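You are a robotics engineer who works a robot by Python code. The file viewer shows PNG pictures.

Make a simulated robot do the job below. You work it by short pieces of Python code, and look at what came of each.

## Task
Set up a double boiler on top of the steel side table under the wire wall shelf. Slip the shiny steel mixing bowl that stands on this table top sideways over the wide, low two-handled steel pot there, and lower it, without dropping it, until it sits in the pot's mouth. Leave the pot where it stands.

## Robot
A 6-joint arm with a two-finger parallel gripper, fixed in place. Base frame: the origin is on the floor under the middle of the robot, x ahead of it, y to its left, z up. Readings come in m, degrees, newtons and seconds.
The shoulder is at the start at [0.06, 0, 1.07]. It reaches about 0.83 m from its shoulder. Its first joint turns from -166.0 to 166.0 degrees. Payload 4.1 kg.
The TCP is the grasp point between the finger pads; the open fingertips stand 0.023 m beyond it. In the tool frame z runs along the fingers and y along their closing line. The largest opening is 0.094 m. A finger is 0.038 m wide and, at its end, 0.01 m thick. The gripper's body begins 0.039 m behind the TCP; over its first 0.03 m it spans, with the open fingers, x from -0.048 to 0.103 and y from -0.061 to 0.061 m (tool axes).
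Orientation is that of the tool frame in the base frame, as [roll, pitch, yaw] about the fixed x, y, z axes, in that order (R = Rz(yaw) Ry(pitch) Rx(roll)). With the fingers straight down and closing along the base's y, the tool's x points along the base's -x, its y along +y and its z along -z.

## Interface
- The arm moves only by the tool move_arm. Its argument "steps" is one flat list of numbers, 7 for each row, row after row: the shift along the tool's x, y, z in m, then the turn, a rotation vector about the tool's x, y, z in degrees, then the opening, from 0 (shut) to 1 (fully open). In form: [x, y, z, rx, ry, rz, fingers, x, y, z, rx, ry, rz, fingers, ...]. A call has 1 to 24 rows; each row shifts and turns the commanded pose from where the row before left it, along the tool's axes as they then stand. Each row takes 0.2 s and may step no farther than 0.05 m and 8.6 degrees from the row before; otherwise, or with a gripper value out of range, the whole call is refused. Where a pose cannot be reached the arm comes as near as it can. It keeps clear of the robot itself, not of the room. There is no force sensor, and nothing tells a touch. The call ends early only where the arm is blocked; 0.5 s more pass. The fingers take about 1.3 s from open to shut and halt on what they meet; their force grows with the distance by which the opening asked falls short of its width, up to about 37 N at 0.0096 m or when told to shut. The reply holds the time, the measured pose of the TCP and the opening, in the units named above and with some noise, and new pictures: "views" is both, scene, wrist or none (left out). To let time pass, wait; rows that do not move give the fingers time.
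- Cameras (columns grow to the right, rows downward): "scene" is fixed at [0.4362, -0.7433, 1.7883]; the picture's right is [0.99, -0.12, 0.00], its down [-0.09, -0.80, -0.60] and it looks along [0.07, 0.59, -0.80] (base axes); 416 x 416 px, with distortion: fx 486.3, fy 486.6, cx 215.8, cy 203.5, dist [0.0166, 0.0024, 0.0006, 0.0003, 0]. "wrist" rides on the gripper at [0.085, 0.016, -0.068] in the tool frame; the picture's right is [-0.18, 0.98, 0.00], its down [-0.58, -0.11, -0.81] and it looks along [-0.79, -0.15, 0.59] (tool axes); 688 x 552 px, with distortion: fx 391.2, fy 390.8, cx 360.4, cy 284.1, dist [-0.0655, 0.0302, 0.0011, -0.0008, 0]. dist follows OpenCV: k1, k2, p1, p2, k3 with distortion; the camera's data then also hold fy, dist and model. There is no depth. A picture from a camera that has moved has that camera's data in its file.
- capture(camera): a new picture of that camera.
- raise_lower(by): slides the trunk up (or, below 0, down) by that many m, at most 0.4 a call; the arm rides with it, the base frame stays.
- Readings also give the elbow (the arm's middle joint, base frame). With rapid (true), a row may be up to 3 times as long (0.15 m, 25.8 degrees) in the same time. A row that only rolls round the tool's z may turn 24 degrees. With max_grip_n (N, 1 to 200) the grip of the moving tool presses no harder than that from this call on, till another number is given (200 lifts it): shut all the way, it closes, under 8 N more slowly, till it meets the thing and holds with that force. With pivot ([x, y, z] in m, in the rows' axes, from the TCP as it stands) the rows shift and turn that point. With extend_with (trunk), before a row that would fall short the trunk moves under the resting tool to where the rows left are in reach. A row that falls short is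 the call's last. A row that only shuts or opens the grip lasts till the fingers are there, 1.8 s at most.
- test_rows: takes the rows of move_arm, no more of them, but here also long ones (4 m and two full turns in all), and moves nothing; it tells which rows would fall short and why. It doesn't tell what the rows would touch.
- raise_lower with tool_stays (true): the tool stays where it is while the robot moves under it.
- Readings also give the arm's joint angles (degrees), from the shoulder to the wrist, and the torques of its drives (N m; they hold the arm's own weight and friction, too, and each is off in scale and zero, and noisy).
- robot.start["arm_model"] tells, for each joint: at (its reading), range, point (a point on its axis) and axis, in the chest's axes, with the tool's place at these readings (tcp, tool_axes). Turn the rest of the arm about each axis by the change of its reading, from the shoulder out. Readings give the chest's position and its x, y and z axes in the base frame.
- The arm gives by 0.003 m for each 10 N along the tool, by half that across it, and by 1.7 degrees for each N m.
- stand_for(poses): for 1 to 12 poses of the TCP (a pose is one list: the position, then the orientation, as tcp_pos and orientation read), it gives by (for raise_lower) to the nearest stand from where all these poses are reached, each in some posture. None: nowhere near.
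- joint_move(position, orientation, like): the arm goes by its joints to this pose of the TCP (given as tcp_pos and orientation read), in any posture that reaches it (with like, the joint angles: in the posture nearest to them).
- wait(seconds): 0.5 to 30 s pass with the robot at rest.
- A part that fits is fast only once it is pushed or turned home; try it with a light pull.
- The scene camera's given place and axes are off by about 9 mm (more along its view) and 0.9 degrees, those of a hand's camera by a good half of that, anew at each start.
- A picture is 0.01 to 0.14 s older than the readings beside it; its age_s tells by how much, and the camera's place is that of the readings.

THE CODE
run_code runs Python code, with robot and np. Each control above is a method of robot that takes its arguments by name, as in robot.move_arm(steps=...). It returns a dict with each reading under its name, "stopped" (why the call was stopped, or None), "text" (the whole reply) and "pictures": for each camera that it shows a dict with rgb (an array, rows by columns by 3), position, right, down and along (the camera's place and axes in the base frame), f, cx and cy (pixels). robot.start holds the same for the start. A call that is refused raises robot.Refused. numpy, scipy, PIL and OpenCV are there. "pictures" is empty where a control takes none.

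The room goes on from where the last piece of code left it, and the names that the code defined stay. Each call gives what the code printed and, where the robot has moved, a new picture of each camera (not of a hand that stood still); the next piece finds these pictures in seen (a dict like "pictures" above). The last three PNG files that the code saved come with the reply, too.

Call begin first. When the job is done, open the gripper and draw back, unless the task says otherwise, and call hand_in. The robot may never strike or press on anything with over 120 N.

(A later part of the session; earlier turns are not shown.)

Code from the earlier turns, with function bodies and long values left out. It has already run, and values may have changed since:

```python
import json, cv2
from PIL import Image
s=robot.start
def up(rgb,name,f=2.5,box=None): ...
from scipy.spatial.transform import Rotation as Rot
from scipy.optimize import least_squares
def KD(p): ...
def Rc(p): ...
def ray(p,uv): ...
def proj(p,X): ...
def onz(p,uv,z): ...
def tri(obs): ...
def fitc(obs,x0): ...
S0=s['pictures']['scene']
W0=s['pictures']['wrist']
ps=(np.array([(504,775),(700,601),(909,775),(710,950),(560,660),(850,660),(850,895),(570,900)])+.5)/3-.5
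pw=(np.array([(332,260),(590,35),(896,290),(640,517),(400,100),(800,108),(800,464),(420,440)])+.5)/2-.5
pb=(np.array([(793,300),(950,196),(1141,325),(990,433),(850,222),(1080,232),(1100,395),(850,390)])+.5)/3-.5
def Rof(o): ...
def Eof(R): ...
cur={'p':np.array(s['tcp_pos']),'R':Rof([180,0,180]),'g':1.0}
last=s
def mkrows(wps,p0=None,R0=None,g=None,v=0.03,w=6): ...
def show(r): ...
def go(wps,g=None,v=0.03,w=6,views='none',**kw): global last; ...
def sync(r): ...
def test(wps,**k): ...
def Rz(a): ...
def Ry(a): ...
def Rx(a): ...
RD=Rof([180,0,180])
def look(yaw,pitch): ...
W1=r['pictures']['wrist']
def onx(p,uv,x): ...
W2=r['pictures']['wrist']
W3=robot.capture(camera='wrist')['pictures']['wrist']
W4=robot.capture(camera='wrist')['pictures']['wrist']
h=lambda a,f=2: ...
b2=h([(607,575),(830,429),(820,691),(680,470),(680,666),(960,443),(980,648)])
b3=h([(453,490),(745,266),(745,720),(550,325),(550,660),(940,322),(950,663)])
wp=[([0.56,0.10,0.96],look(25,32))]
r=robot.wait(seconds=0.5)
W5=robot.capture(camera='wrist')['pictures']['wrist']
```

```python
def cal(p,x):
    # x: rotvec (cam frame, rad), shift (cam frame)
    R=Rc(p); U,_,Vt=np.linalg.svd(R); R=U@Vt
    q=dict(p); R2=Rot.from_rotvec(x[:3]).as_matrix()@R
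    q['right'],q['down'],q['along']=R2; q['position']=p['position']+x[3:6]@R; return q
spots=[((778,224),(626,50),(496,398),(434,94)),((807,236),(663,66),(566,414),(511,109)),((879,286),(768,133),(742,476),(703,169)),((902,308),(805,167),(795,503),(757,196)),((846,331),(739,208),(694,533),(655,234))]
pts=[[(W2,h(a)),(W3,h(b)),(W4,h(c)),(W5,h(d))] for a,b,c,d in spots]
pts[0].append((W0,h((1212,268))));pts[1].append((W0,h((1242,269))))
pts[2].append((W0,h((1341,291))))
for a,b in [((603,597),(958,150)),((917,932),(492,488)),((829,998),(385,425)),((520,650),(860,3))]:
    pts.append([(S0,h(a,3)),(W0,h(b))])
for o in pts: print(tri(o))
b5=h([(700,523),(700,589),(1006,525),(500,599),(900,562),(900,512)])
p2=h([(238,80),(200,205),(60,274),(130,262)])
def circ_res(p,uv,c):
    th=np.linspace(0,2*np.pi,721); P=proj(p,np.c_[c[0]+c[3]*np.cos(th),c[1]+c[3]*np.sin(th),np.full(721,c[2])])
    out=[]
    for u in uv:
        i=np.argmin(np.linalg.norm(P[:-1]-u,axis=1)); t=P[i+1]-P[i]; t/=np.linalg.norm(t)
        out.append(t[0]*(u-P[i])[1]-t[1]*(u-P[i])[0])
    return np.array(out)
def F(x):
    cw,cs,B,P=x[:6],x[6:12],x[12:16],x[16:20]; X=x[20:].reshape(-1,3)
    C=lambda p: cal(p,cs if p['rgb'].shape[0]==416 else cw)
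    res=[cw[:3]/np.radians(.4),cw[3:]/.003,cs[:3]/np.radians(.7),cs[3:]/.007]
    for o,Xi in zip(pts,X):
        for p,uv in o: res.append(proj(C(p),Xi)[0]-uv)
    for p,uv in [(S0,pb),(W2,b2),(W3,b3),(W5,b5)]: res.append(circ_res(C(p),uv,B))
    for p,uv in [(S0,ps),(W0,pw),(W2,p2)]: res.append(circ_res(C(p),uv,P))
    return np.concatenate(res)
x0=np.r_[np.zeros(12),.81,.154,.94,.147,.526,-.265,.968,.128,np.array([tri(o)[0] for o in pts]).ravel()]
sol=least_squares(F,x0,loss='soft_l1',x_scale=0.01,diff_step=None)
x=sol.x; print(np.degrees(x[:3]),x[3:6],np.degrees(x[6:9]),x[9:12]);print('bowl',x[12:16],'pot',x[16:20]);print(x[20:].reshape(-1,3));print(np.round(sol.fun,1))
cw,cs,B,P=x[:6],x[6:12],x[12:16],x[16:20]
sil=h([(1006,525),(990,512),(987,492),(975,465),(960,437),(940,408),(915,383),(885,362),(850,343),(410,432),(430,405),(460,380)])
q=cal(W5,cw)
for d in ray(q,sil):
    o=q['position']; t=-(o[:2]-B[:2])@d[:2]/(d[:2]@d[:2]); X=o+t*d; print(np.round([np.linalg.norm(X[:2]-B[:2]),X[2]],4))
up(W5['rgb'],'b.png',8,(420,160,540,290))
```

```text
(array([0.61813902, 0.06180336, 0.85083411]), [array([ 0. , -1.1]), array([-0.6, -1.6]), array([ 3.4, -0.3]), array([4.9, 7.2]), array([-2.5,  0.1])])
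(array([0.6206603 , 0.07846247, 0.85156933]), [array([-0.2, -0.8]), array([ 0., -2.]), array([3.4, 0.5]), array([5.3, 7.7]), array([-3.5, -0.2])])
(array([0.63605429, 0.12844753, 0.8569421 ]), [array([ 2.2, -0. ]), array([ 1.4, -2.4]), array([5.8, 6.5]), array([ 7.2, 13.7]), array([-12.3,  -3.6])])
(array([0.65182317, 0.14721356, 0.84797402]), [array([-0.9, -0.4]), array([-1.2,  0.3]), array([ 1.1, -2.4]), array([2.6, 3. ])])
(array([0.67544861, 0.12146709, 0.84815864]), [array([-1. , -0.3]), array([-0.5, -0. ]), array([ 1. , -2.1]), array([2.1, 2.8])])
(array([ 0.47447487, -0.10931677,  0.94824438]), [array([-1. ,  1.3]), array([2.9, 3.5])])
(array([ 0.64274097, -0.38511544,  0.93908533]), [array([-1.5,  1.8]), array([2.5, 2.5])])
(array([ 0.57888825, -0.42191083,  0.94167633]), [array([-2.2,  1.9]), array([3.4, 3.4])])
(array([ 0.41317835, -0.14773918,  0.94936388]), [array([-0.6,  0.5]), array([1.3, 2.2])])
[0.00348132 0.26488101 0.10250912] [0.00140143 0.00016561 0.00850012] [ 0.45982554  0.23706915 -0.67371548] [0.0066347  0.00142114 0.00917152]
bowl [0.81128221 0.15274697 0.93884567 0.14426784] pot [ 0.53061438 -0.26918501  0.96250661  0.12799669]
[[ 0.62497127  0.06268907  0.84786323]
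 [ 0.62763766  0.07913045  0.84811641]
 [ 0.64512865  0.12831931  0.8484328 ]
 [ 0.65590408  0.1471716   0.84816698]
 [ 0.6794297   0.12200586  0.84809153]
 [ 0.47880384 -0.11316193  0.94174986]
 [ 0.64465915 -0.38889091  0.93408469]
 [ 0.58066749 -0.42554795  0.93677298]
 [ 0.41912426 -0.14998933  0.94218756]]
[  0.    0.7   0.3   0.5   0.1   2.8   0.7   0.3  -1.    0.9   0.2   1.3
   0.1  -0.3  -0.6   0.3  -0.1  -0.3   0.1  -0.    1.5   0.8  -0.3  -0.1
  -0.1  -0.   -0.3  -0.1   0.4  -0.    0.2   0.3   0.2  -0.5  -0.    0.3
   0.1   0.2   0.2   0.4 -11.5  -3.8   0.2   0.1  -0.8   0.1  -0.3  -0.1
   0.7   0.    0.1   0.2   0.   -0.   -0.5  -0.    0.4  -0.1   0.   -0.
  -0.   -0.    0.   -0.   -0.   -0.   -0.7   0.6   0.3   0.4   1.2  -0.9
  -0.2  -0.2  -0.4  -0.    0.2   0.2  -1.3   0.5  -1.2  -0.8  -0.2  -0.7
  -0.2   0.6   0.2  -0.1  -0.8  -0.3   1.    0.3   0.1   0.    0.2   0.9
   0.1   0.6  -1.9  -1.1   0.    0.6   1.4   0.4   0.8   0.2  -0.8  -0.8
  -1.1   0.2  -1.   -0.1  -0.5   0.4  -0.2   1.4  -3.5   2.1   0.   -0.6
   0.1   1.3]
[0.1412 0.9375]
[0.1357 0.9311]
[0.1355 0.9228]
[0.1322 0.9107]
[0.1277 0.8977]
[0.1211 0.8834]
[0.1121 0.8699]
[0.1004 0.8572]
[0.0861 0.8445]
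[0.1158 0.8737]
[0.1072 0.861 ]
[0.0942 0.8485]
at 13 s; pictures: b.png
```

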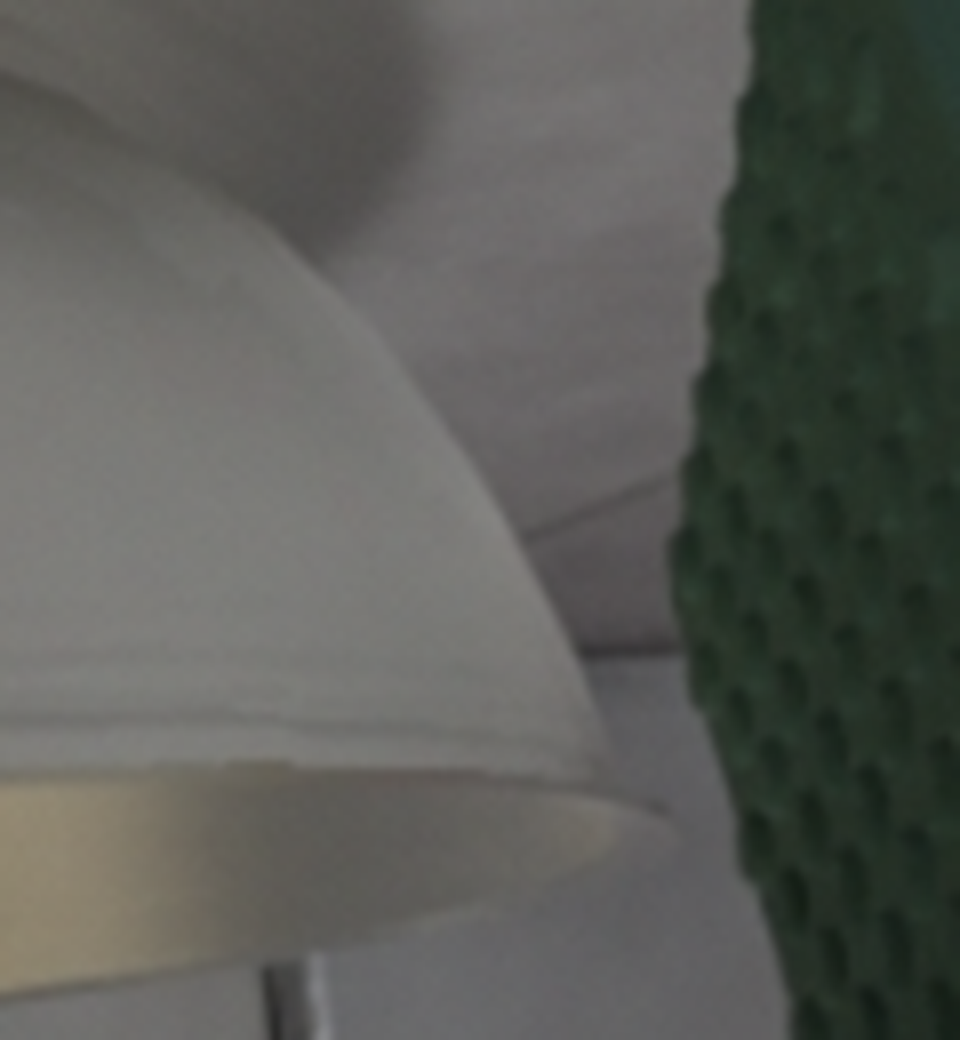

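```python
pts[2]=pts[2][:4]
sol=least_squares(F,sol.x,loss='soft_l1',x_scale=0.01); x=sol.x
cw,cs,B,P=x[:6],x[6:12],x[12:16],x[16:20]; print(cw,B,P)
# finger check in tool frame
Rt=Rof(s['orientation']);pt=np.array(s['tcp_pos'])
for nm,q in (('raw',W0),('cal',cal(W0,cw))):
    for uv,y in [((1040,266),.047),((1008,462),.047),((1188,606),.047),((334,375),-.047),((452,538),-.047),((185,705),-.047)]:
        o=Rt.T@(q['position']-pt); d=Rt.T@ray(q,h(uv))[0]; print(nm,np.round(o+d*(y-o[1])/d[1],4))
Sc=cal(S0,cs)
print('tub',onz(Sc,h([(930,900)],3),.85),tri([(Sc,h((1060,830),3)),(cal(W0,cw),h((550,660)))]))
def GR(yaw,th=21): return Rz(yaw)@Ry(-th)@Rz(-90)@RD
def GP(c,yaw,z,r=0.135): return np.array([c[0]-r*np.cos(np.radians(yaw)),c[1]-r*np.sin(np.radians(yaw)),z])
yaw0=11.5
Rg=GR(yaw0); pg=GP(B,yaw0,0.925)
pre=pg-0.08*Rg[:,2]
print(pg,pre)
yaw1=-15
wp=[([0.56,0.10,1.05],look(0,21)),([0.6,0.11,1.05],Rg),(pre,Rg),(pg,Rg),(pg+[0,0,.16],Rg),(GP(P,yaw1,1.085),GR(yaw1)),(GP(P,yaw1,0.99),GR(yaw1))]
t=test(wp)
```

```text
[-9.30358676e-05  3.97500061e-03  1.31535199e-03  1.83852540e-03
 -4.79192602e-04  8.14640544e-03] [0.81061801 0.15334361 0.93830439 0.14433591] [ 0.52966782 -0.26824128  0.96254179  0.12774247]
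raw [0.0218 0.047  0.0246]
raw [-0.0165  0.047   0.0258]
raw [ 0.0222  0.047  -0.0287]
raw [ 0.028  -0.047   0.0161]
raw [-0.0076 -0.047   0.016 ]
raw [ 0.0282 -0.047  -0.0329]
cal [0.0157 0.047  0.0293]
cal [-0.0227  0.047   0.0309]
cal [ 0.0164  0.047  -0.0238]
cal [ 0.0215 -0.047   0.0215]
cal [-0.0142 -0.047   0.0213]
cal [ 0.0215 -0.047  -0.0276]
tub [[ 0.67770856 -0.33131626  0.85      ]] (array([ 0.72236319, -0.36862562,  1.01427559]), [array([ 0.4, -0.6]), array([-0.7, -0.7])])
[0.67832818 0.12642894 0.925     ] [0.65023429 0.12071317 0.99968643]
every row is in reach
at 13 s; pictures: scene, wrist
```

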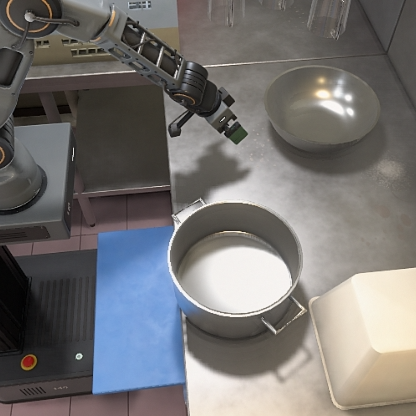

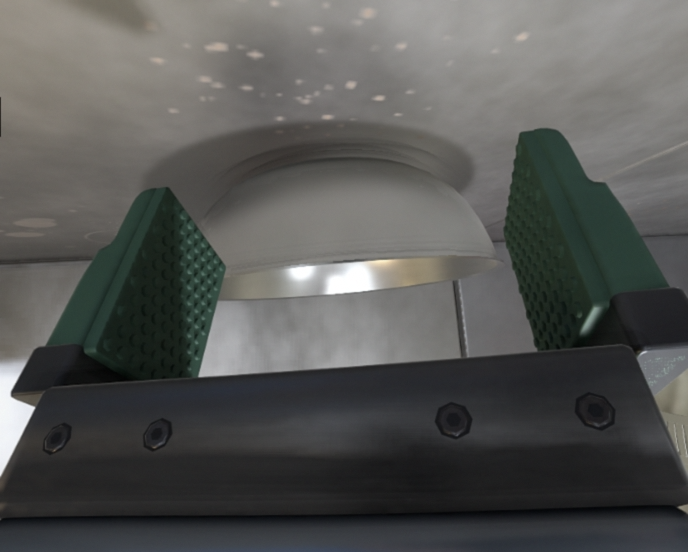

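```python
r=go(wp[:2]); r=go([wp[2]],g=0.5,v=0.02); r=robot.wait(seconds=0.6); show(r)
W6=robot.capture(camera='wrist')['pictures']['wrist']
def overlay(p,circs,name,f=2,ptsx=None,box=None):
    q=cal(p,cs if p['rgb'].shape[0]==416 else cw)
    im=cv2.resize(np.asarray(p['rgb']).astype(np.uint8),None,fx=f,fy=f,interpolation=cv2.INTER_CUBIC)
    th=np.linspace(0,2*np.pi,120)
    for c in circs:
        X=np.c_[c[0]+c[3]*np.cos(th),c[1]+c[3]*np.sin(th),np.full(len(th),c[2])]
        cc=(X-q['position'])@Rc(q).T
        X=X[(cc[:,2]>0.01)&(np.hypot(cc[:,0],cc[:,1])<1.3*cc[:,2])]
        if len(X):
            for u in proj(q,X): cv2.circle(im,(int((u[0]+.5)*f),int((u[1]+.5)*f)),2,(255,0,0),-1)
    if ptsx is not None:
        for u in proj(q,ptsx): cv2.circle(im,(int((u[0]+.5)*f),int((u[1]+.5)*f)),4,(0,0,255),-1)
    I=Image.fromarray(im)
    if box: I=I.crop([int(b*f) for b in box])
    I.save(name)
overlay(W6,[B,P],'a.png',ptsx=[pg,pg-0.014*Rg[:,2]])
```

```text
t 17.0 tcp [0.5993, 0.1078, 1.049] [159.0, 0.0, 101.4] w 0.0938 stop None
  q [-11.4, 26.2, 0.0, 90.6, 0.1, 42.2, 89.9] tq [0.33, -15.3, -0.87, -7.34, 0.05, -0.45, 0.0] elb [0.2277, 0.0336, 1.3328] trunk [-0.5, 0.09]
  err mm [-0.7 -2.2 -1. ] deg [-0.   0.  -0.1]
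t 18.2 tcp [0.6498, 0.1187, 0.9988] [159.2, 0.0, 101.5] w 0.047 stop None
  q [-11.4, 39.0, 0.0, 78.9, 0.0, 41.3, 90.0] tq [0.68, -18.6, -0.7, -6.63, 0.06, -0.46, -0.03] elb [0.2788, 0.0438, 1.2886] trunk [-0.5, 0.09]
  err mm [-0.4 -2.  -0.9] deg [-0.04  0.2  -0.  ]
t 18.8 tcp [0.6498, 0.1185, 0.999] [159.2, 0.0, 101.5] w 0.047 stop None
  q [-11.4, 38.9, 0.0, 79.0, 0.0, 41.2, 90.0] tq [0.28, -18.44, -0.75, -6.99, -0.06, -0.35, -0.02] elb [0.281, 0.0418, 1.2895] trunk [-0.5, 0.09]
  err mm [-0.4 -2.2 -0.7] deg [-0.04  0.2  -0.  ]
at 19 s; pictures: scene, wrist, a.png
```

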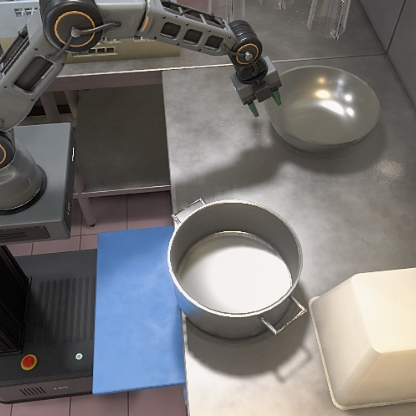

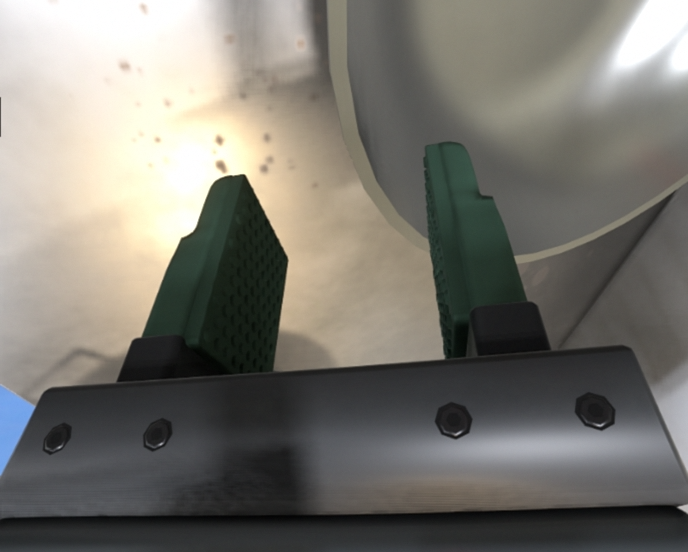

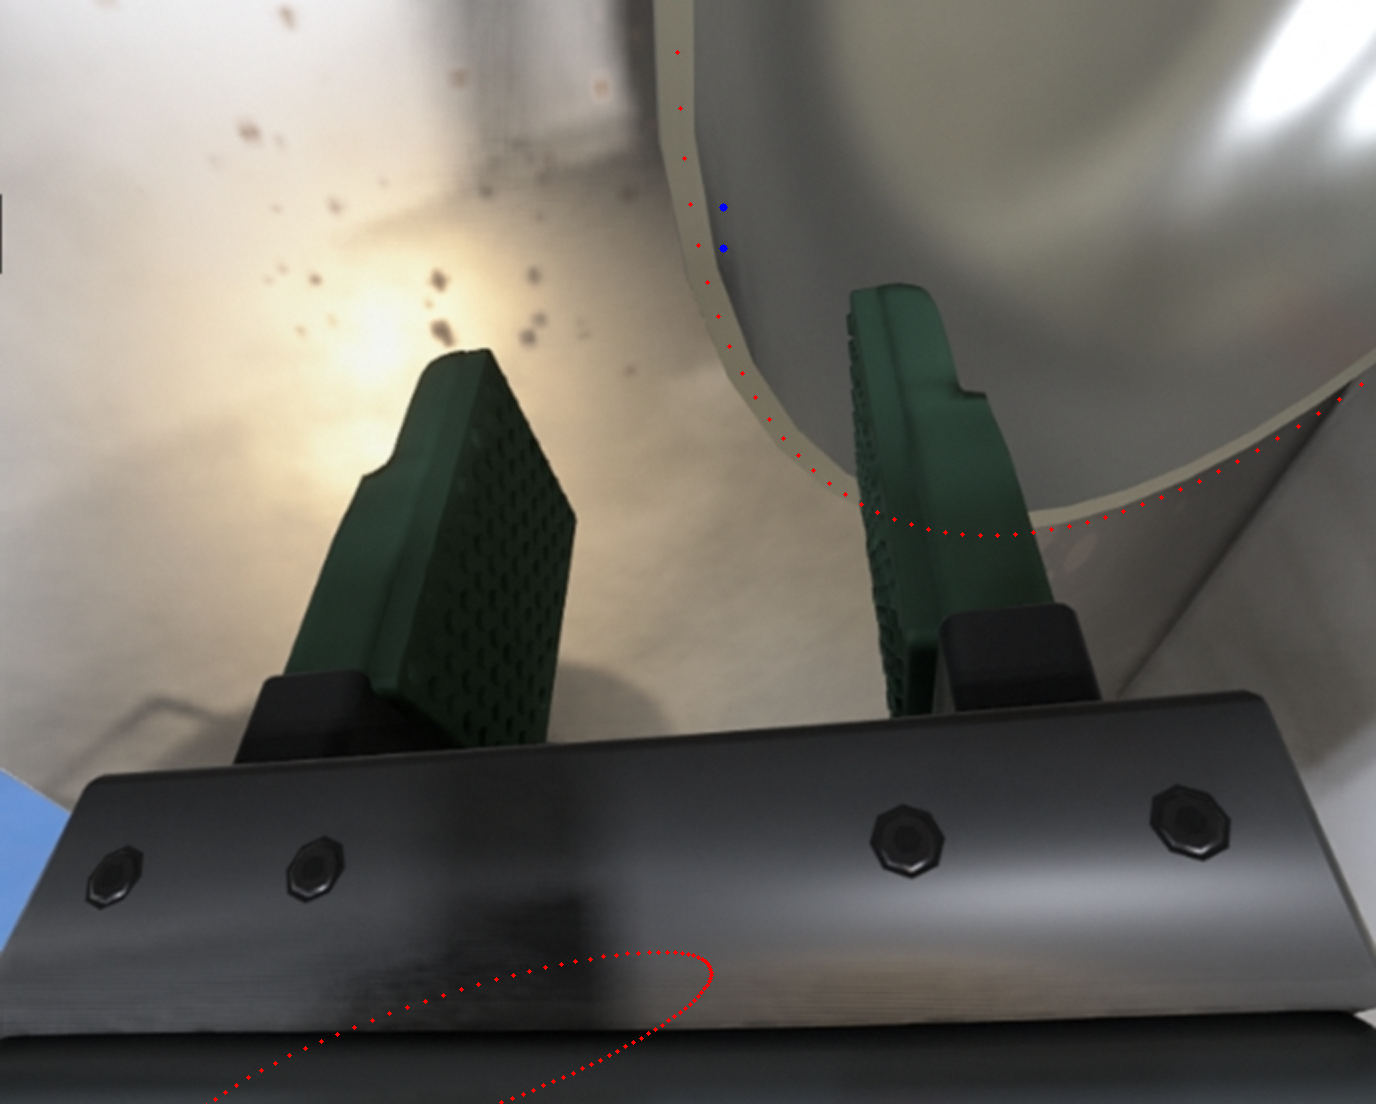

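```python
b6=h([(655,20),(658,135),(686,275),(728,376),(782,447),(845,498),(1060,527),(1180,484),(1300,412),(1370,368)])
fing=[(W0,Rt,pt,(1040,266),(.018,.047,.023)),(W0,Rt,pt,(1008,462),(-.018,.047,.023)),(W0,Rt,pt,(334,375),(.018,-.047,.023)),(W0,Rt,pt,(452,538),(-.018,-.047,.023)),
      (W0,Rt,pt,(850,294),(.018,.0235,.023)),(W0,Rt,pt,(490,349),(.018,-.0235,.023)),(W0,Rt,pt,(577,519),(-.018,-.0235,.023))]
def F2(x):
    res=[F(x)]
    res.append(circ_res(cal(W6,x[:6]),b6,x[12:16]))
    for p,R_,p_,uv,X in fing: res.append((proj(cal(p,x[:6]),p_+R_@np.array(X))[0]-h(uv))/2.5)
    return np.concatenate(res)
sol=least_squares(F2,sol.x,loss='soft_l1',x_scale=0.01); x=sol.x
cw,cs,B,P=x[:6],x[6:12],x[12:16],x[16:20]; print(np.degrees(cw[:3]),cw[3:],B,P); print(np.round(sol.fun,1)); print(x[20:].reshape(-1,3))
q=cal(W6,cw)
print(np.linalg.norm(onz(q,h([(694,20),(695,130),(718,270),(755,362),(800,440)]),B[2])[:,:2]-B[:2],axis=1))
q=cal(W5,cw)
for d in ray(q,sil):
    o=q['position']; t=-(o[:2]-B[:2])@d[:2]/(d[:2]@d[:2]); X=o+t*d; print(np.round([np.linalg.norm(X[:2]-B[:2]),X[2]],4))
overlay(W6,[B,P],'a.png',ptsx=[pg,pg-0.014*Rg[:,2]])
```

```text
[-0.2677186   0.23547561  0.0208214 ] [0.00414291 0.00126755 0.00827507] [0.8079804  0.15424193 0.93933857 0.14315554] [ 0.52911235 -0.26549386  0.96340911  0.12717206]
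[-0.7  0.6  0.1  1.4  0.4  2.8  0.5  0.5 -1.1  1.   0.   2.4  0.   0.4
 -1.   0.1 -0.2 -0.6  0.3  0.   1.4  0.4 -0.4  0.5 -0.4 -0.2 -0.2 -0.4
  0.6  0.1  0.1 -0.1  0.  -0.  -0.5  0.1  0.1 -0.3  0.1  0.2 -0.   0.6
 -1.2 -0.1 -0.1 -0.3  0.7  0.1  0.   0.6 -0.3 -0.2 -0.3 -0.2  0.4 -0.
  0.1 -0.1 -0.  -0.   0.  -0.  -0.  -0.  -0.8  0.6  0.3  0.4  1.3 -0.9
 -0.2 -0.3 -0.4  0.1  0.3  0.3 -1.1  0.6 -1.1 -0.8 -0.1 -0.9 -0.4  0.5
 -0.  -0.  -0.6 -0.8 -0.4  0.8 -1.4  0.2 -0.2  2.2 -0.1 -0.4 -1.3 -2.1
 -0.6  0.6  1.4  0.4  0.7  0.2 -0.8 -0.9 -1.1  0.2 -0.6 -0.4 -0.3  0.4
 -0.1  1.1 -3.2  2.2  0.2 -0.6 -0.2  1.1 -1.   1.2  1.1  0.8 -0.5 -0.1
  1.8  0.6 -1.8 -0.  -0.8  0.4 -0.1  1.6  0.3  0.8 -0.2 -0.1 -1.3  0.4
  0.2  0.7  0.3  0.5]
[[ 0.62304717  0.06542394  0.84884922]
 [ 0.62574352  0.08183284  0.84908066]
 [ 0.64328882  0.13082448  0.84905966]
 [ 0.65403022  0.14967598  0.84888871]
 [ 0.67748141  0.12462286  0.84869877]
 [ 0.47793257 -0.11008801  0.94300526]
 [ 0.64220083 -0.38445976  0.93508838]
 [ 0.5786131  -0.42090752  0.93792677]
 [ 0.41857241 -0.14672326  0.94316679]]
[0.13700478 0.13746476 0.13767322 0.13729818 0.13879261]
[0.1409 0.9379]
[0.1355 0.9315]
[0.1353 0.9232]
[0.1321 0.9112]
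[0.1276 0.8983]
[0.1211 0.8841]
[0.1122 0.8706]
[0.1007 0.8579]
[0.0865 0.8452]
[0.1144 0.8739]
[0.1058 0.8613]
[0.0928 0.8488]
at 19 s; pictures: a.png
```

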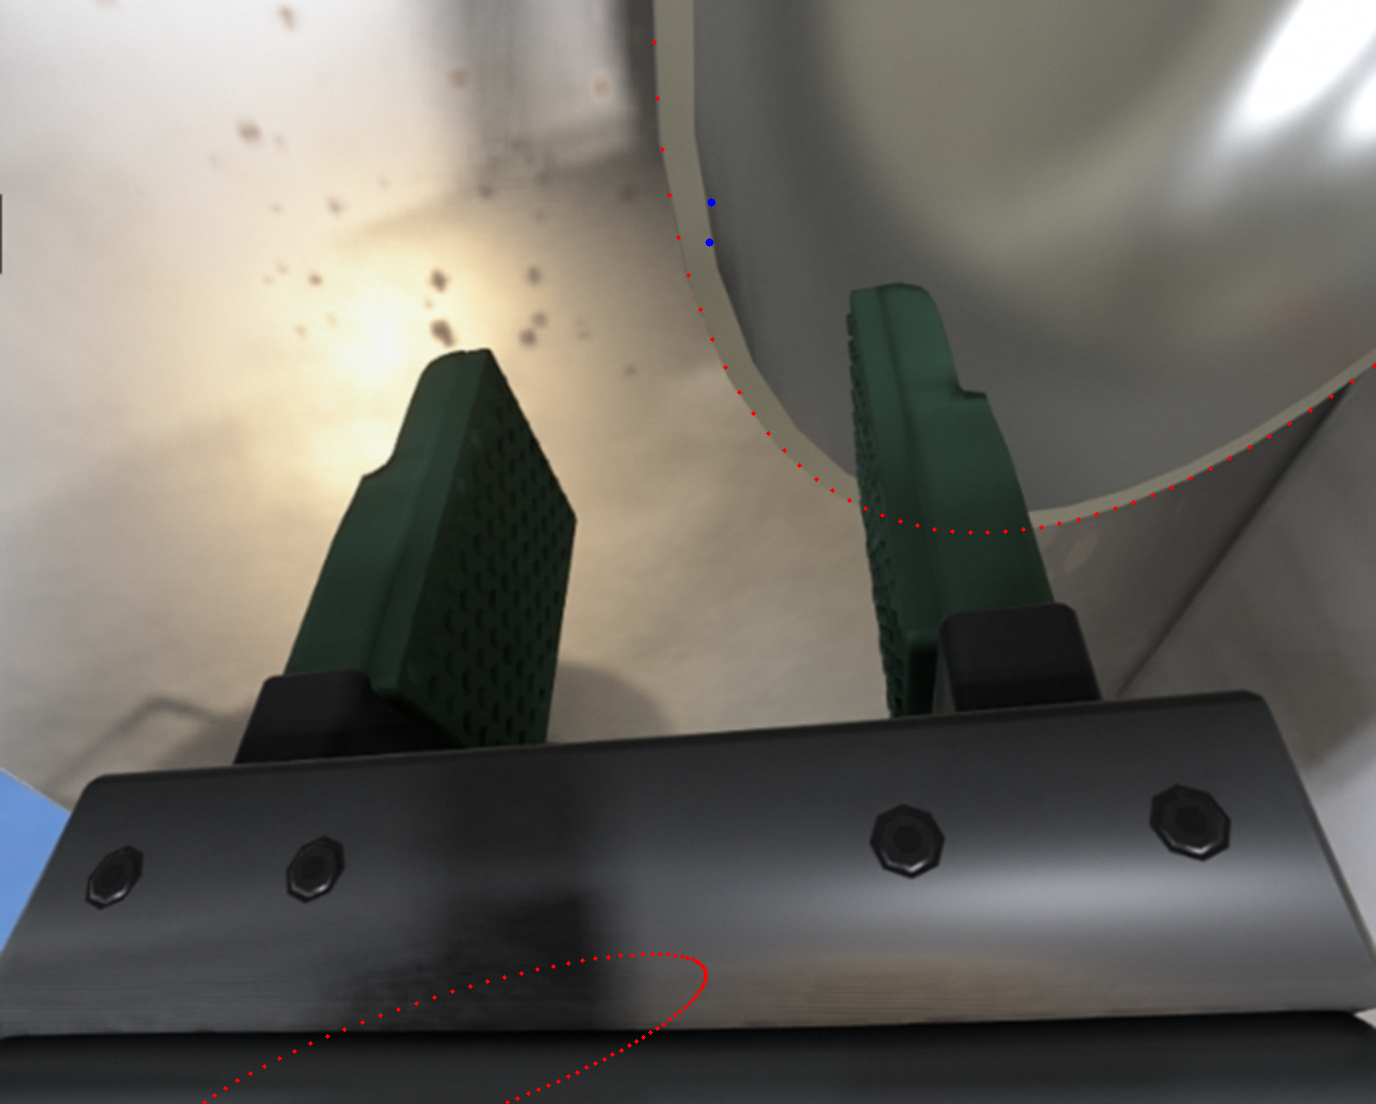

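```python
cur['p']=cur['p']+np.array([-0.0004,-0.0021,-0.0008])
Rg=GR(yaw0,20); pg=GP(B,yaw0,0.925,0.1348)
r=go([(pg-0.04*Rg[:,2],Rg),(pg,Rg)],v=0.012); r=robot.wait(seconds=0.6); show(r)
W7=robot.capture(camera='wrist')['pictures']['wrist']
overlay(W7,[B],'a.png',ptsx=[pg,pg-0.015*Rg[:,2]])
```

```text
t 20.7 tcp [0.6755, 0.1289, 0.9241] [160.4, -0.1, 101.2] w 0.047 stop None
  q [-11.8, 50.5, 0.0, 71.8, -0.2, 38.0, 90.7] tq [0.26, -19.76, -0.66, -6.52, -0.03, -0.58, -0.04] elb [0.318, 0.0548, 1.2425] trunk [-0.5, 0.09]
  err mm [-0.4  1.5 -0.9] deg [ 0.02  0.41 -0.3 ]
t 21.3 tcp [0.6743, 0.1288, 0.924] [160.1, -0.1, 101.3] w 0.0473 stop None
  q [-11.8, 50.4, 0.0, 71.9, -0.1, 37.9, 90.6] tq [0.45, -19.57, -0.61, -6.31, -0.02, -0.36, -0.03] elb [0.318, 0.0548, 1.2425] trunk [-0.5, 0.09]
  err mm [-1.6  1.4 -1. ] deg [ 0.08  0.12 -0.2 ]
at 21 s; pictures: scene, wrist, a.png
```

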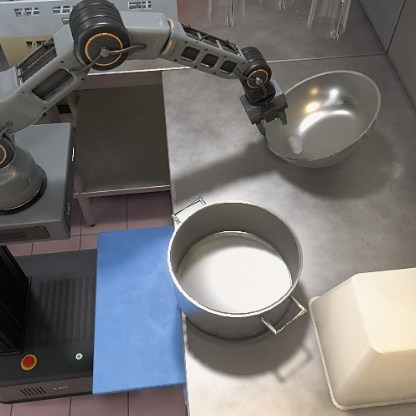

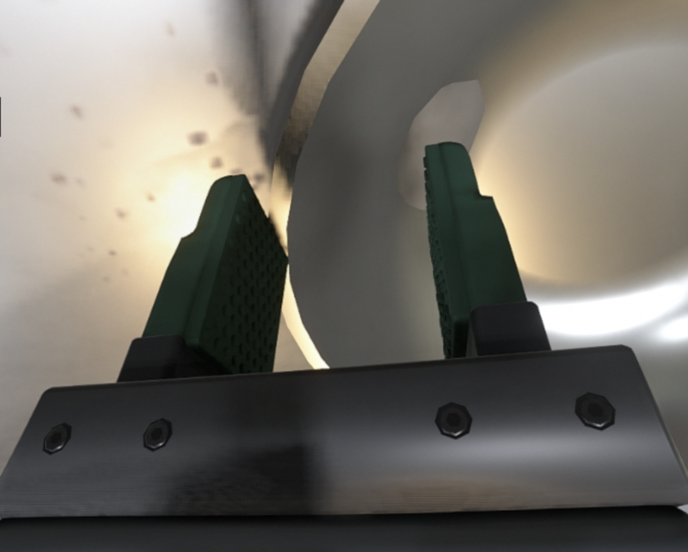

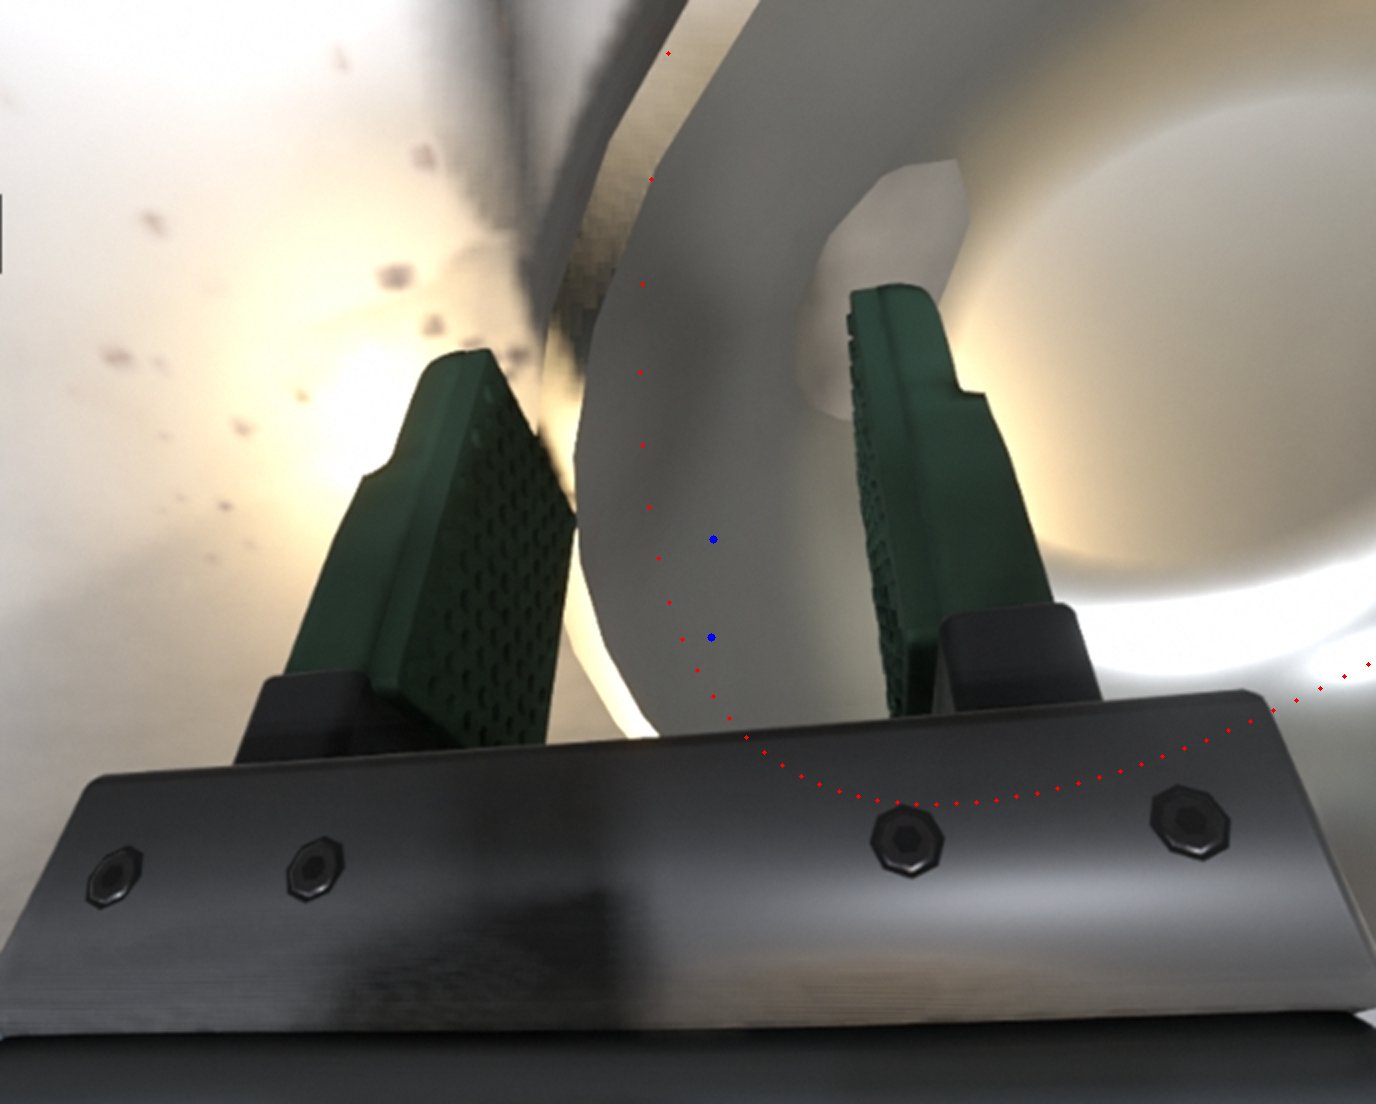

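```python
S7=seen['scene']
up(S7['rgb'],'a.png',7,(225,40,400,190))
up(S0['rgb'],'b.png',7,(225,40,400,190))
```

```text
at 21 s; pictures: a.png, b.png
```

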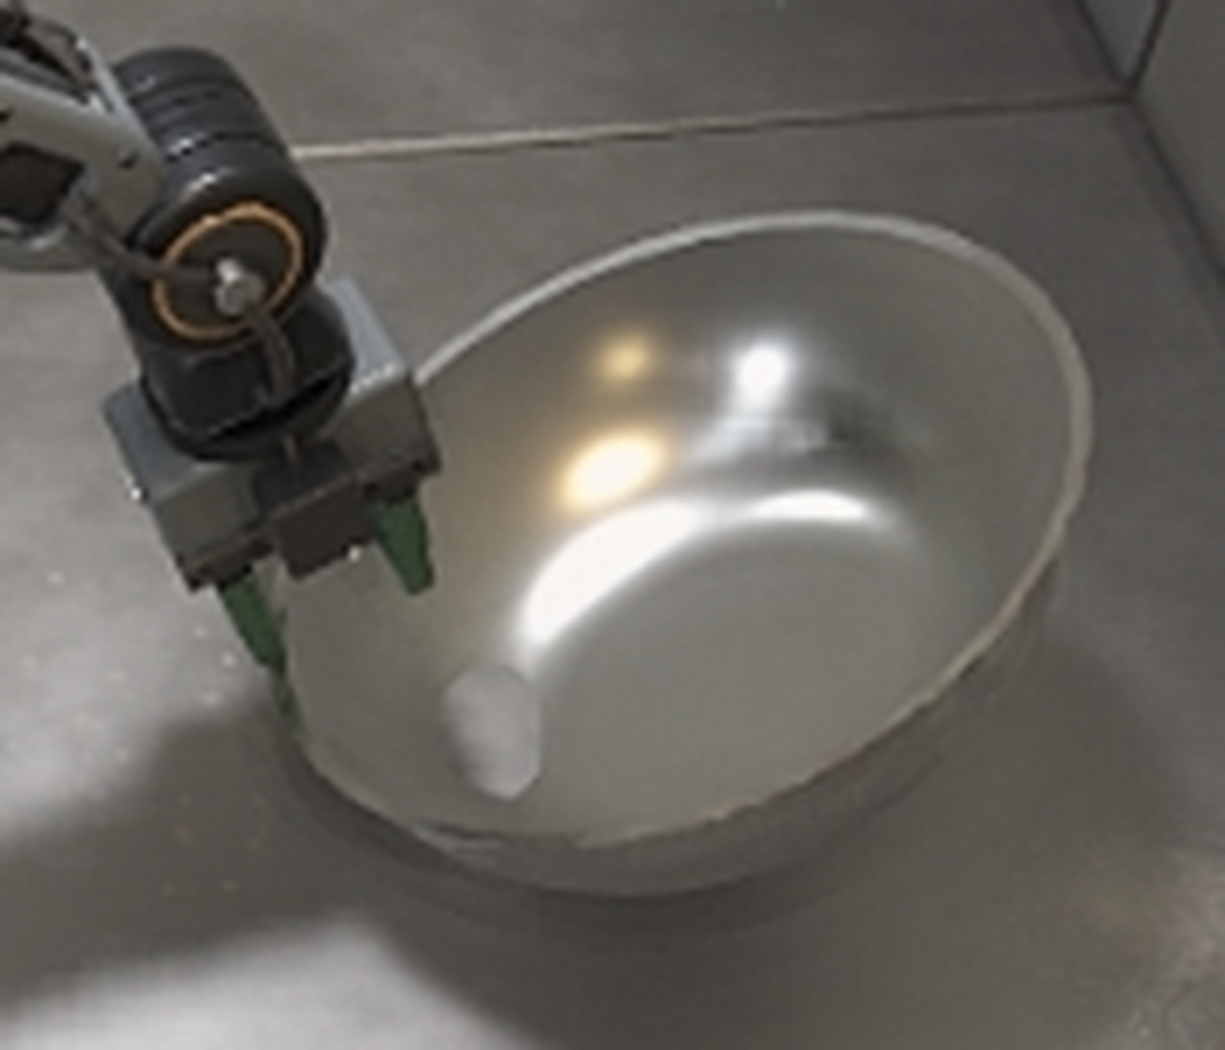

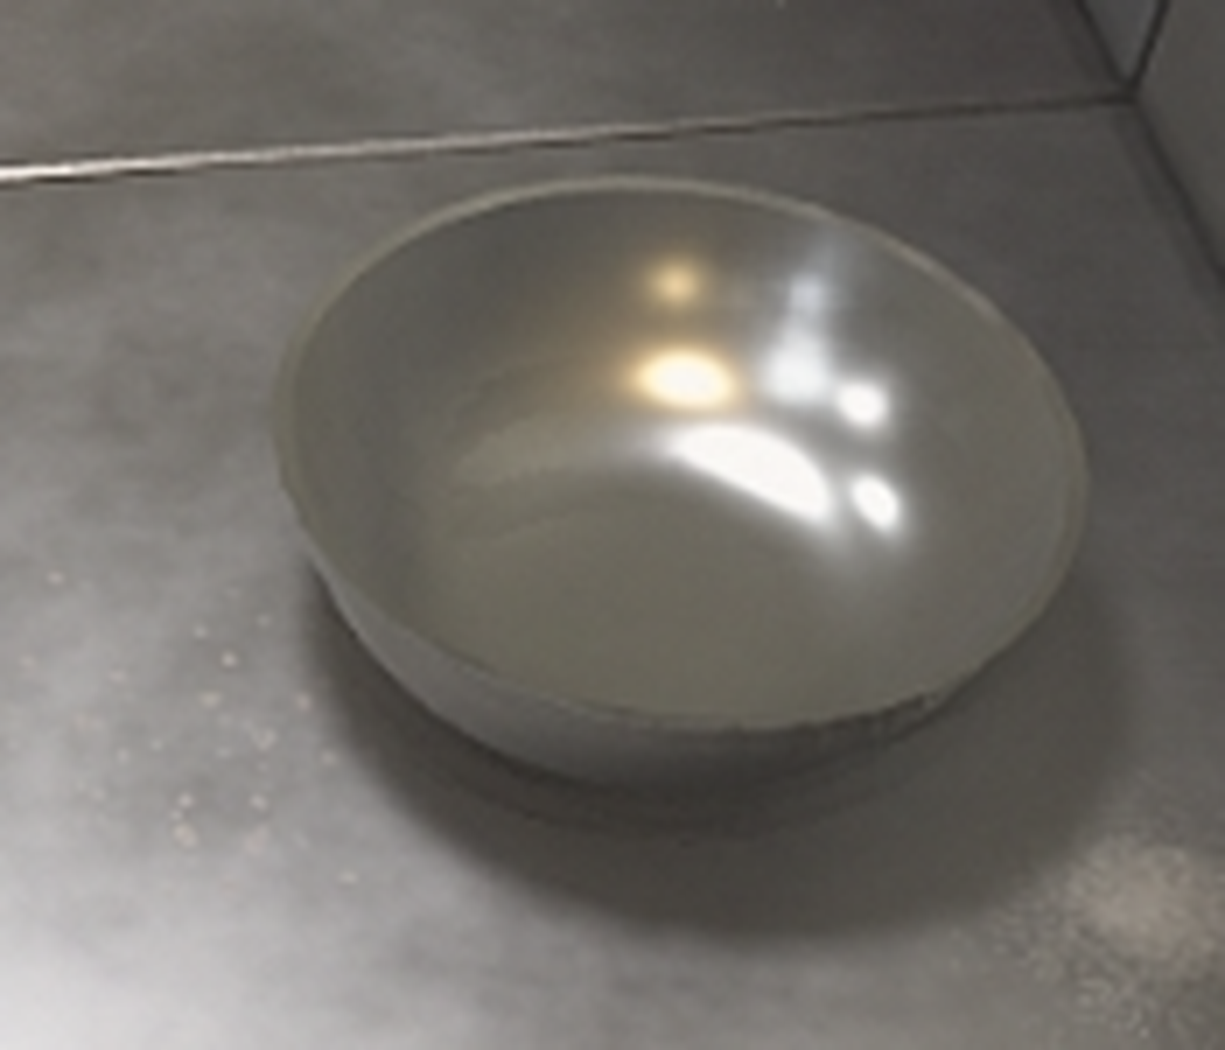

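```python
def circ3(c,R=0.1432,n=721):
    th=np.linspace(0,2*np.pi,n); M=Rot.from_rotvec([c[3],c[4],0]).as_matrix()
    return np.array(c[:3])+np.c_[R*np.cos(th),R*np.sin(th),np.zeros(n)]@M.T
def CC(p): return cal(p,cs if p['rgb'].shape[0]==416 else cw)
def res3(p,uv,c,R=0.1432):
    q=CC(p); X=circ3(c,R); cc=(X-q['position'])@Rc(q).T
    Pp=proj(q,X); bad=(cc[:,2]<0.01)|(np.hypot(cc[:,0],cc[:,1])>1.5*cc[:,2])
    out=[]
    for u in uv:
        d=np.linalg.norm(Pp[:-1]-u,axis=1); d[bad[:-1]]=1e9
        i=np.argmin(d); t=Pp[i+1]-Pp[i]; t/=np.linalg.norm(t)
        out.append(t[0]*(u-Pp[i])[1]-t[1]*(u-Pp[i])[0])
    return np.array(out)
def fit3(obs,c0,R=0.1432):
    r=least_squares(lambda c:np.concatenate([res3(p,uv,c,R) for p,uv in obs]),c0,x_scale=0.01,loss='soft_l1')
    print('centre',np.round(r.x[:3],4),'tilt rx,ry',np.round(np.degrees(r.x[3:]),1),'res',np.round(r.fun,1)); return r.x
hb=lambda a,f,o:h(a,f)+np.array(o)
s7=hb([(425,365),(600,255),(830,210),(1000,255),(1092,420),(1040,580),(900,722),(720,820),(570,845),(400,825),(305,750)],7,(225,40))
w7=h([(686,3),(608,140),(548,320),(538,420),(567,630),(627,735)])
c7=fit3([(S7,s7),(W7,w7)],[.8,.15,.95,0,-.4])
X=circ3(c7,n=145); Rm=Rof(last['orientation']); T=(X-np.array(last['tcp_pos']))@Rm
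print(np.round(T[(np.abs(T[:,0])<0.11)&(T[:,1]<0.1)][::3],4))
ims=[]
for k in range(1,5):
    r=go([(pg-0.012*k*Rg[:,2],Rg)],v=0.004,views='wrist'); ims.append(r['pictures']['wrist'])
Image.fromarray(np.vstack([np.hstack([ims[0]['rgb'],ims[1]['rgb']]),np.hstack([ims[2]['rgb'],ims[3]['rgb']])]).astype(np.uint8)).save('a.png')
```

```text
centre [0.7831 0.0973 0.9567] tilt rx,ry [ -4.7 -26.1] res [-0.8 -0.   0.2  0.8  0.9  0.5 -0.2  0.3 -0.5  0.1 -0.4 -1.2  1.7  1.5
 -0.7 -0.3  0.2]
[[ 0.0891  0.0982  0.0268]
 [ 0.0868  0.0797  0.0281]
 [ 0.0821  0.0616  0.029 ]
 [ 0.0752  0.0442  0.0295]
 [ 0.066   0.0279  0.0295]
 [ 0.0548  0.0128  0.029 ]
 [ 0.0419 -0.0006  0.028 ]
 [ 0.0273 -0.0123  0.0267]
 [ 0.0113 -0.022   0.0249]
 [-0.0057 -0.0295  0.0227]
 [-0.0235 -0.0347  0.0202]
 [-0.0418 -0.0375  0.0174]
 [-0.0603 -0.0379  0.0143]
 [-0.0786 -0.0358  0.0111]
 [-0.0965 -0.0314  0.0076]]
t 22.2 tcp [0.6705, 0.1269, 0.9354] [160.0, -0.2, 101.2] w 0.0472 stop None
  q [-11.8, 48.7, 0.0, 73.0, 0.0, 38.4, 90.6] tq [-0.67, -19.06, -0.62, -5.95, 0.0, -0.06, -0.02] elb [0.3115, 0.0516, 1.2491] trunk [-0.5, 0.09]
  err mm [-1.4  0.4 -0.9] deg [ 0.2   0.04 -0.3 ]
t 23.1 tcp [0.6677, 0.1264, 0.949] [160.0, -0.2, 101.3] w 0.0472 stop None
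  q [-11.8, 47.0, 0.0, 74.1, 0.0, 39.0, 90.5] tq [-0.26, -19.21, -0.65, -7.11, -0.06, -0.14, -0.03] elb [0.3094, 0.0512, 1.2593] trunk [-0.5, 0.09]
  err mm [-0.1  0.7  1.4] deg [ 0.2   0.04 -0.2 ]
t 24.2 tcp [0.6641, 0.1267, 0.9576] [160.1, -0.1, 101.3] w 0.0471 stop None
  q [-11.8, 45.4, 0.0, 74.9, 0.0, 39.9, 90.5] tq [0.2, -18.99, -0.88, -7.15, 0.01, -0.27, -0.03] elb [0.2995, 0.0504, 1.2628] trunk [-0.5, 0.09]
  err mm [ 0.3  1.8 -1.2] deg [ 0.08  0.12 -0.2 ]
t 25.0 tcp [0.6601, 0.1235, 0.9703] [160.0, -0.2, 101.3] w 0.0471 stop None
  q [-11.7, 43.6, 0.0, 75.9, 0.0, 40.6, 90.4] tq [0.35, -18.8, -0.94, -7.1, 0.06, -0.27, -0.06] elb [0.2961, 0.0473, 1.2713] trunk [-0.5, 0.09]
  err mm [ 0.3 -0.6  0.2] deg [ 0.2   0.04 -0.2 ]
at 25 s; pictures: scene, wrist, a.png
```

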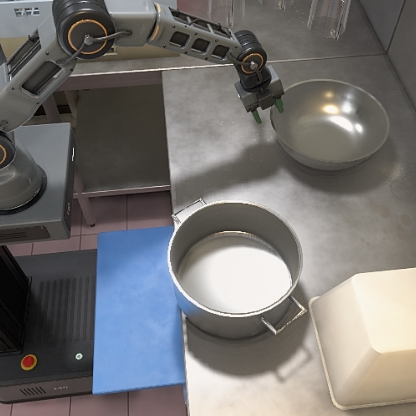

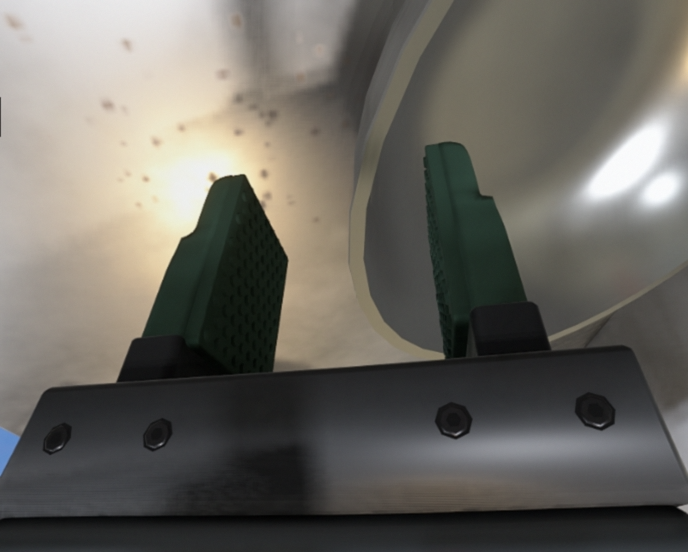

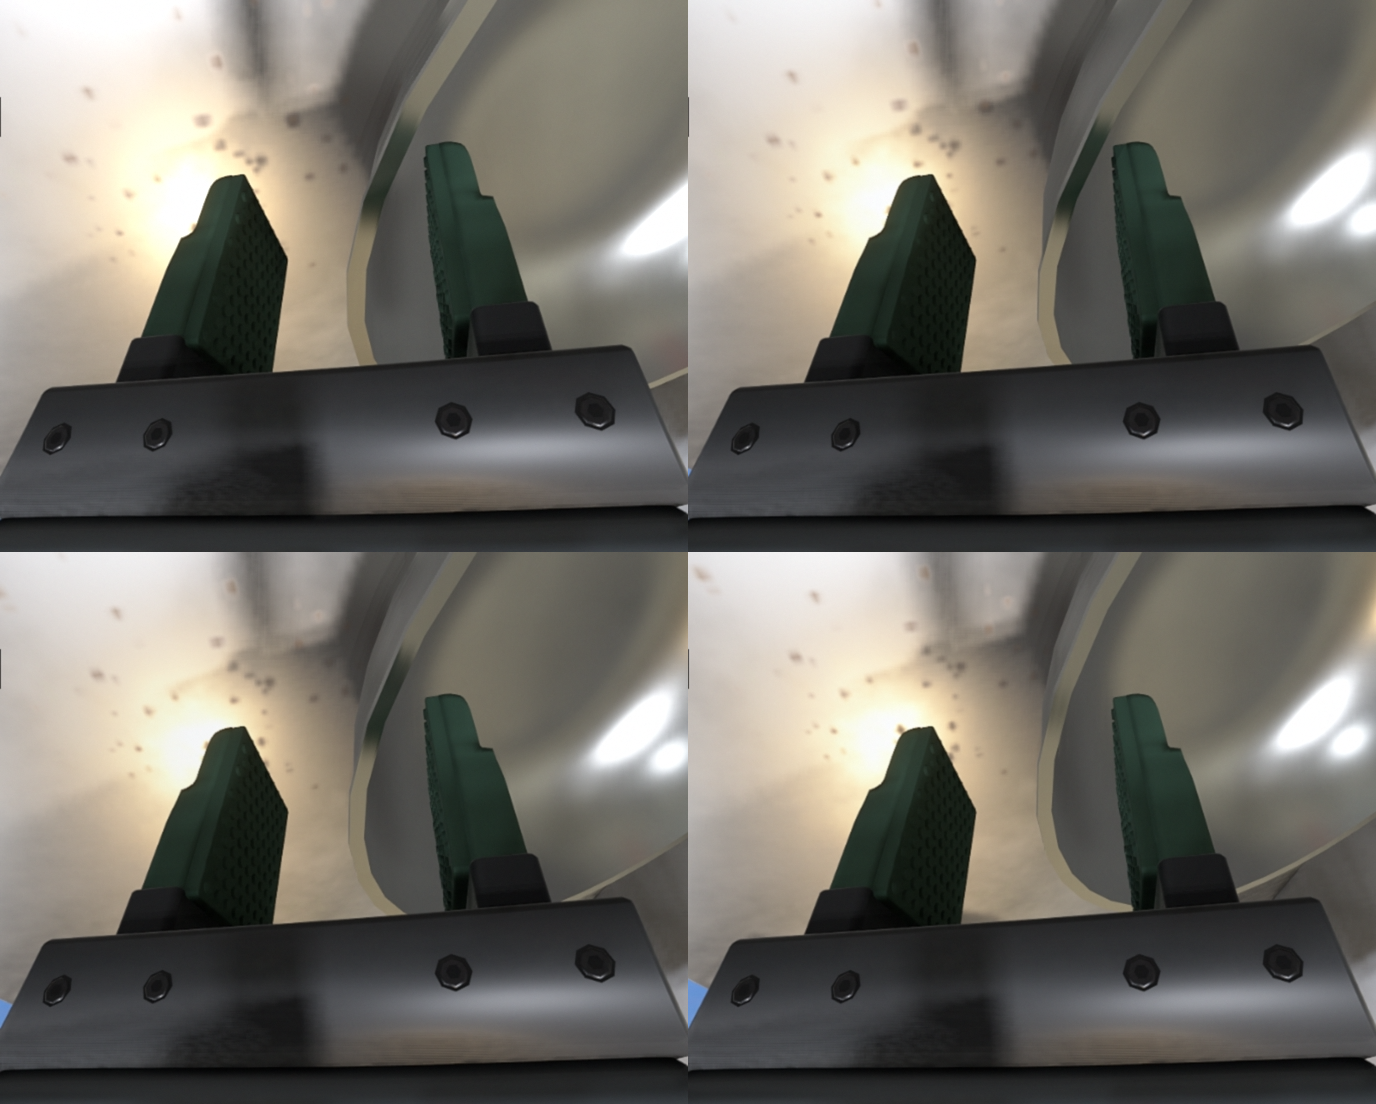

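```python
r=go([(pg-0.075*Rg[:,2],Rg)],v=0.01); r=robot.wait(seconds=1.0); show(r)
W8=robot.capture(camera='wrist')['pictures']['wrist']; S8=robot.capture(camera='scene')['pictures']['scene']
up(W8['rgb'],'a.png',2); up(S8['rgb'],'b.png',7,(225,40,400,190))
```

```text
t 26.0 tcp [0.6497, 0.1222, 0.9949] [160.1, -0.2, 101.3] w 0.0471 stop None
  q [-11.8, 39.8, 0.0, 78.1, 0.0, 42.3, 90.5] tq [0.18, -18.22, -0.88, -7.06, -0.05, -0.4, -0.01] elb [0.2818, 0.0449, 1.2892] trunk [-0.5, 0.09]
  err mm [-1.  -0.1 -0.6] deg [ 0.18  0.14 -0.2 ]
t 27.0 tcp [0.65, 0.1222, 0.9949] [160.1, -0.2, 101.3] w 0.0471 stop None
  q [-11.8, 39.8, 0.0, 78.0, 0.0, 42.3, 90.5] tq [0.33, -18.3, -0.9, -7.21, -0.02, -0.35, -0.02] elb [0.2818, 0.0449, 1.2892] trunk [-0.5, 0.09]
  err mm [-0.7 -0.1 -0.6] deg [ 0.18  0.14 -0.2 ]
at 27 s; pictures: scene, wrist, a.png, b.png
```

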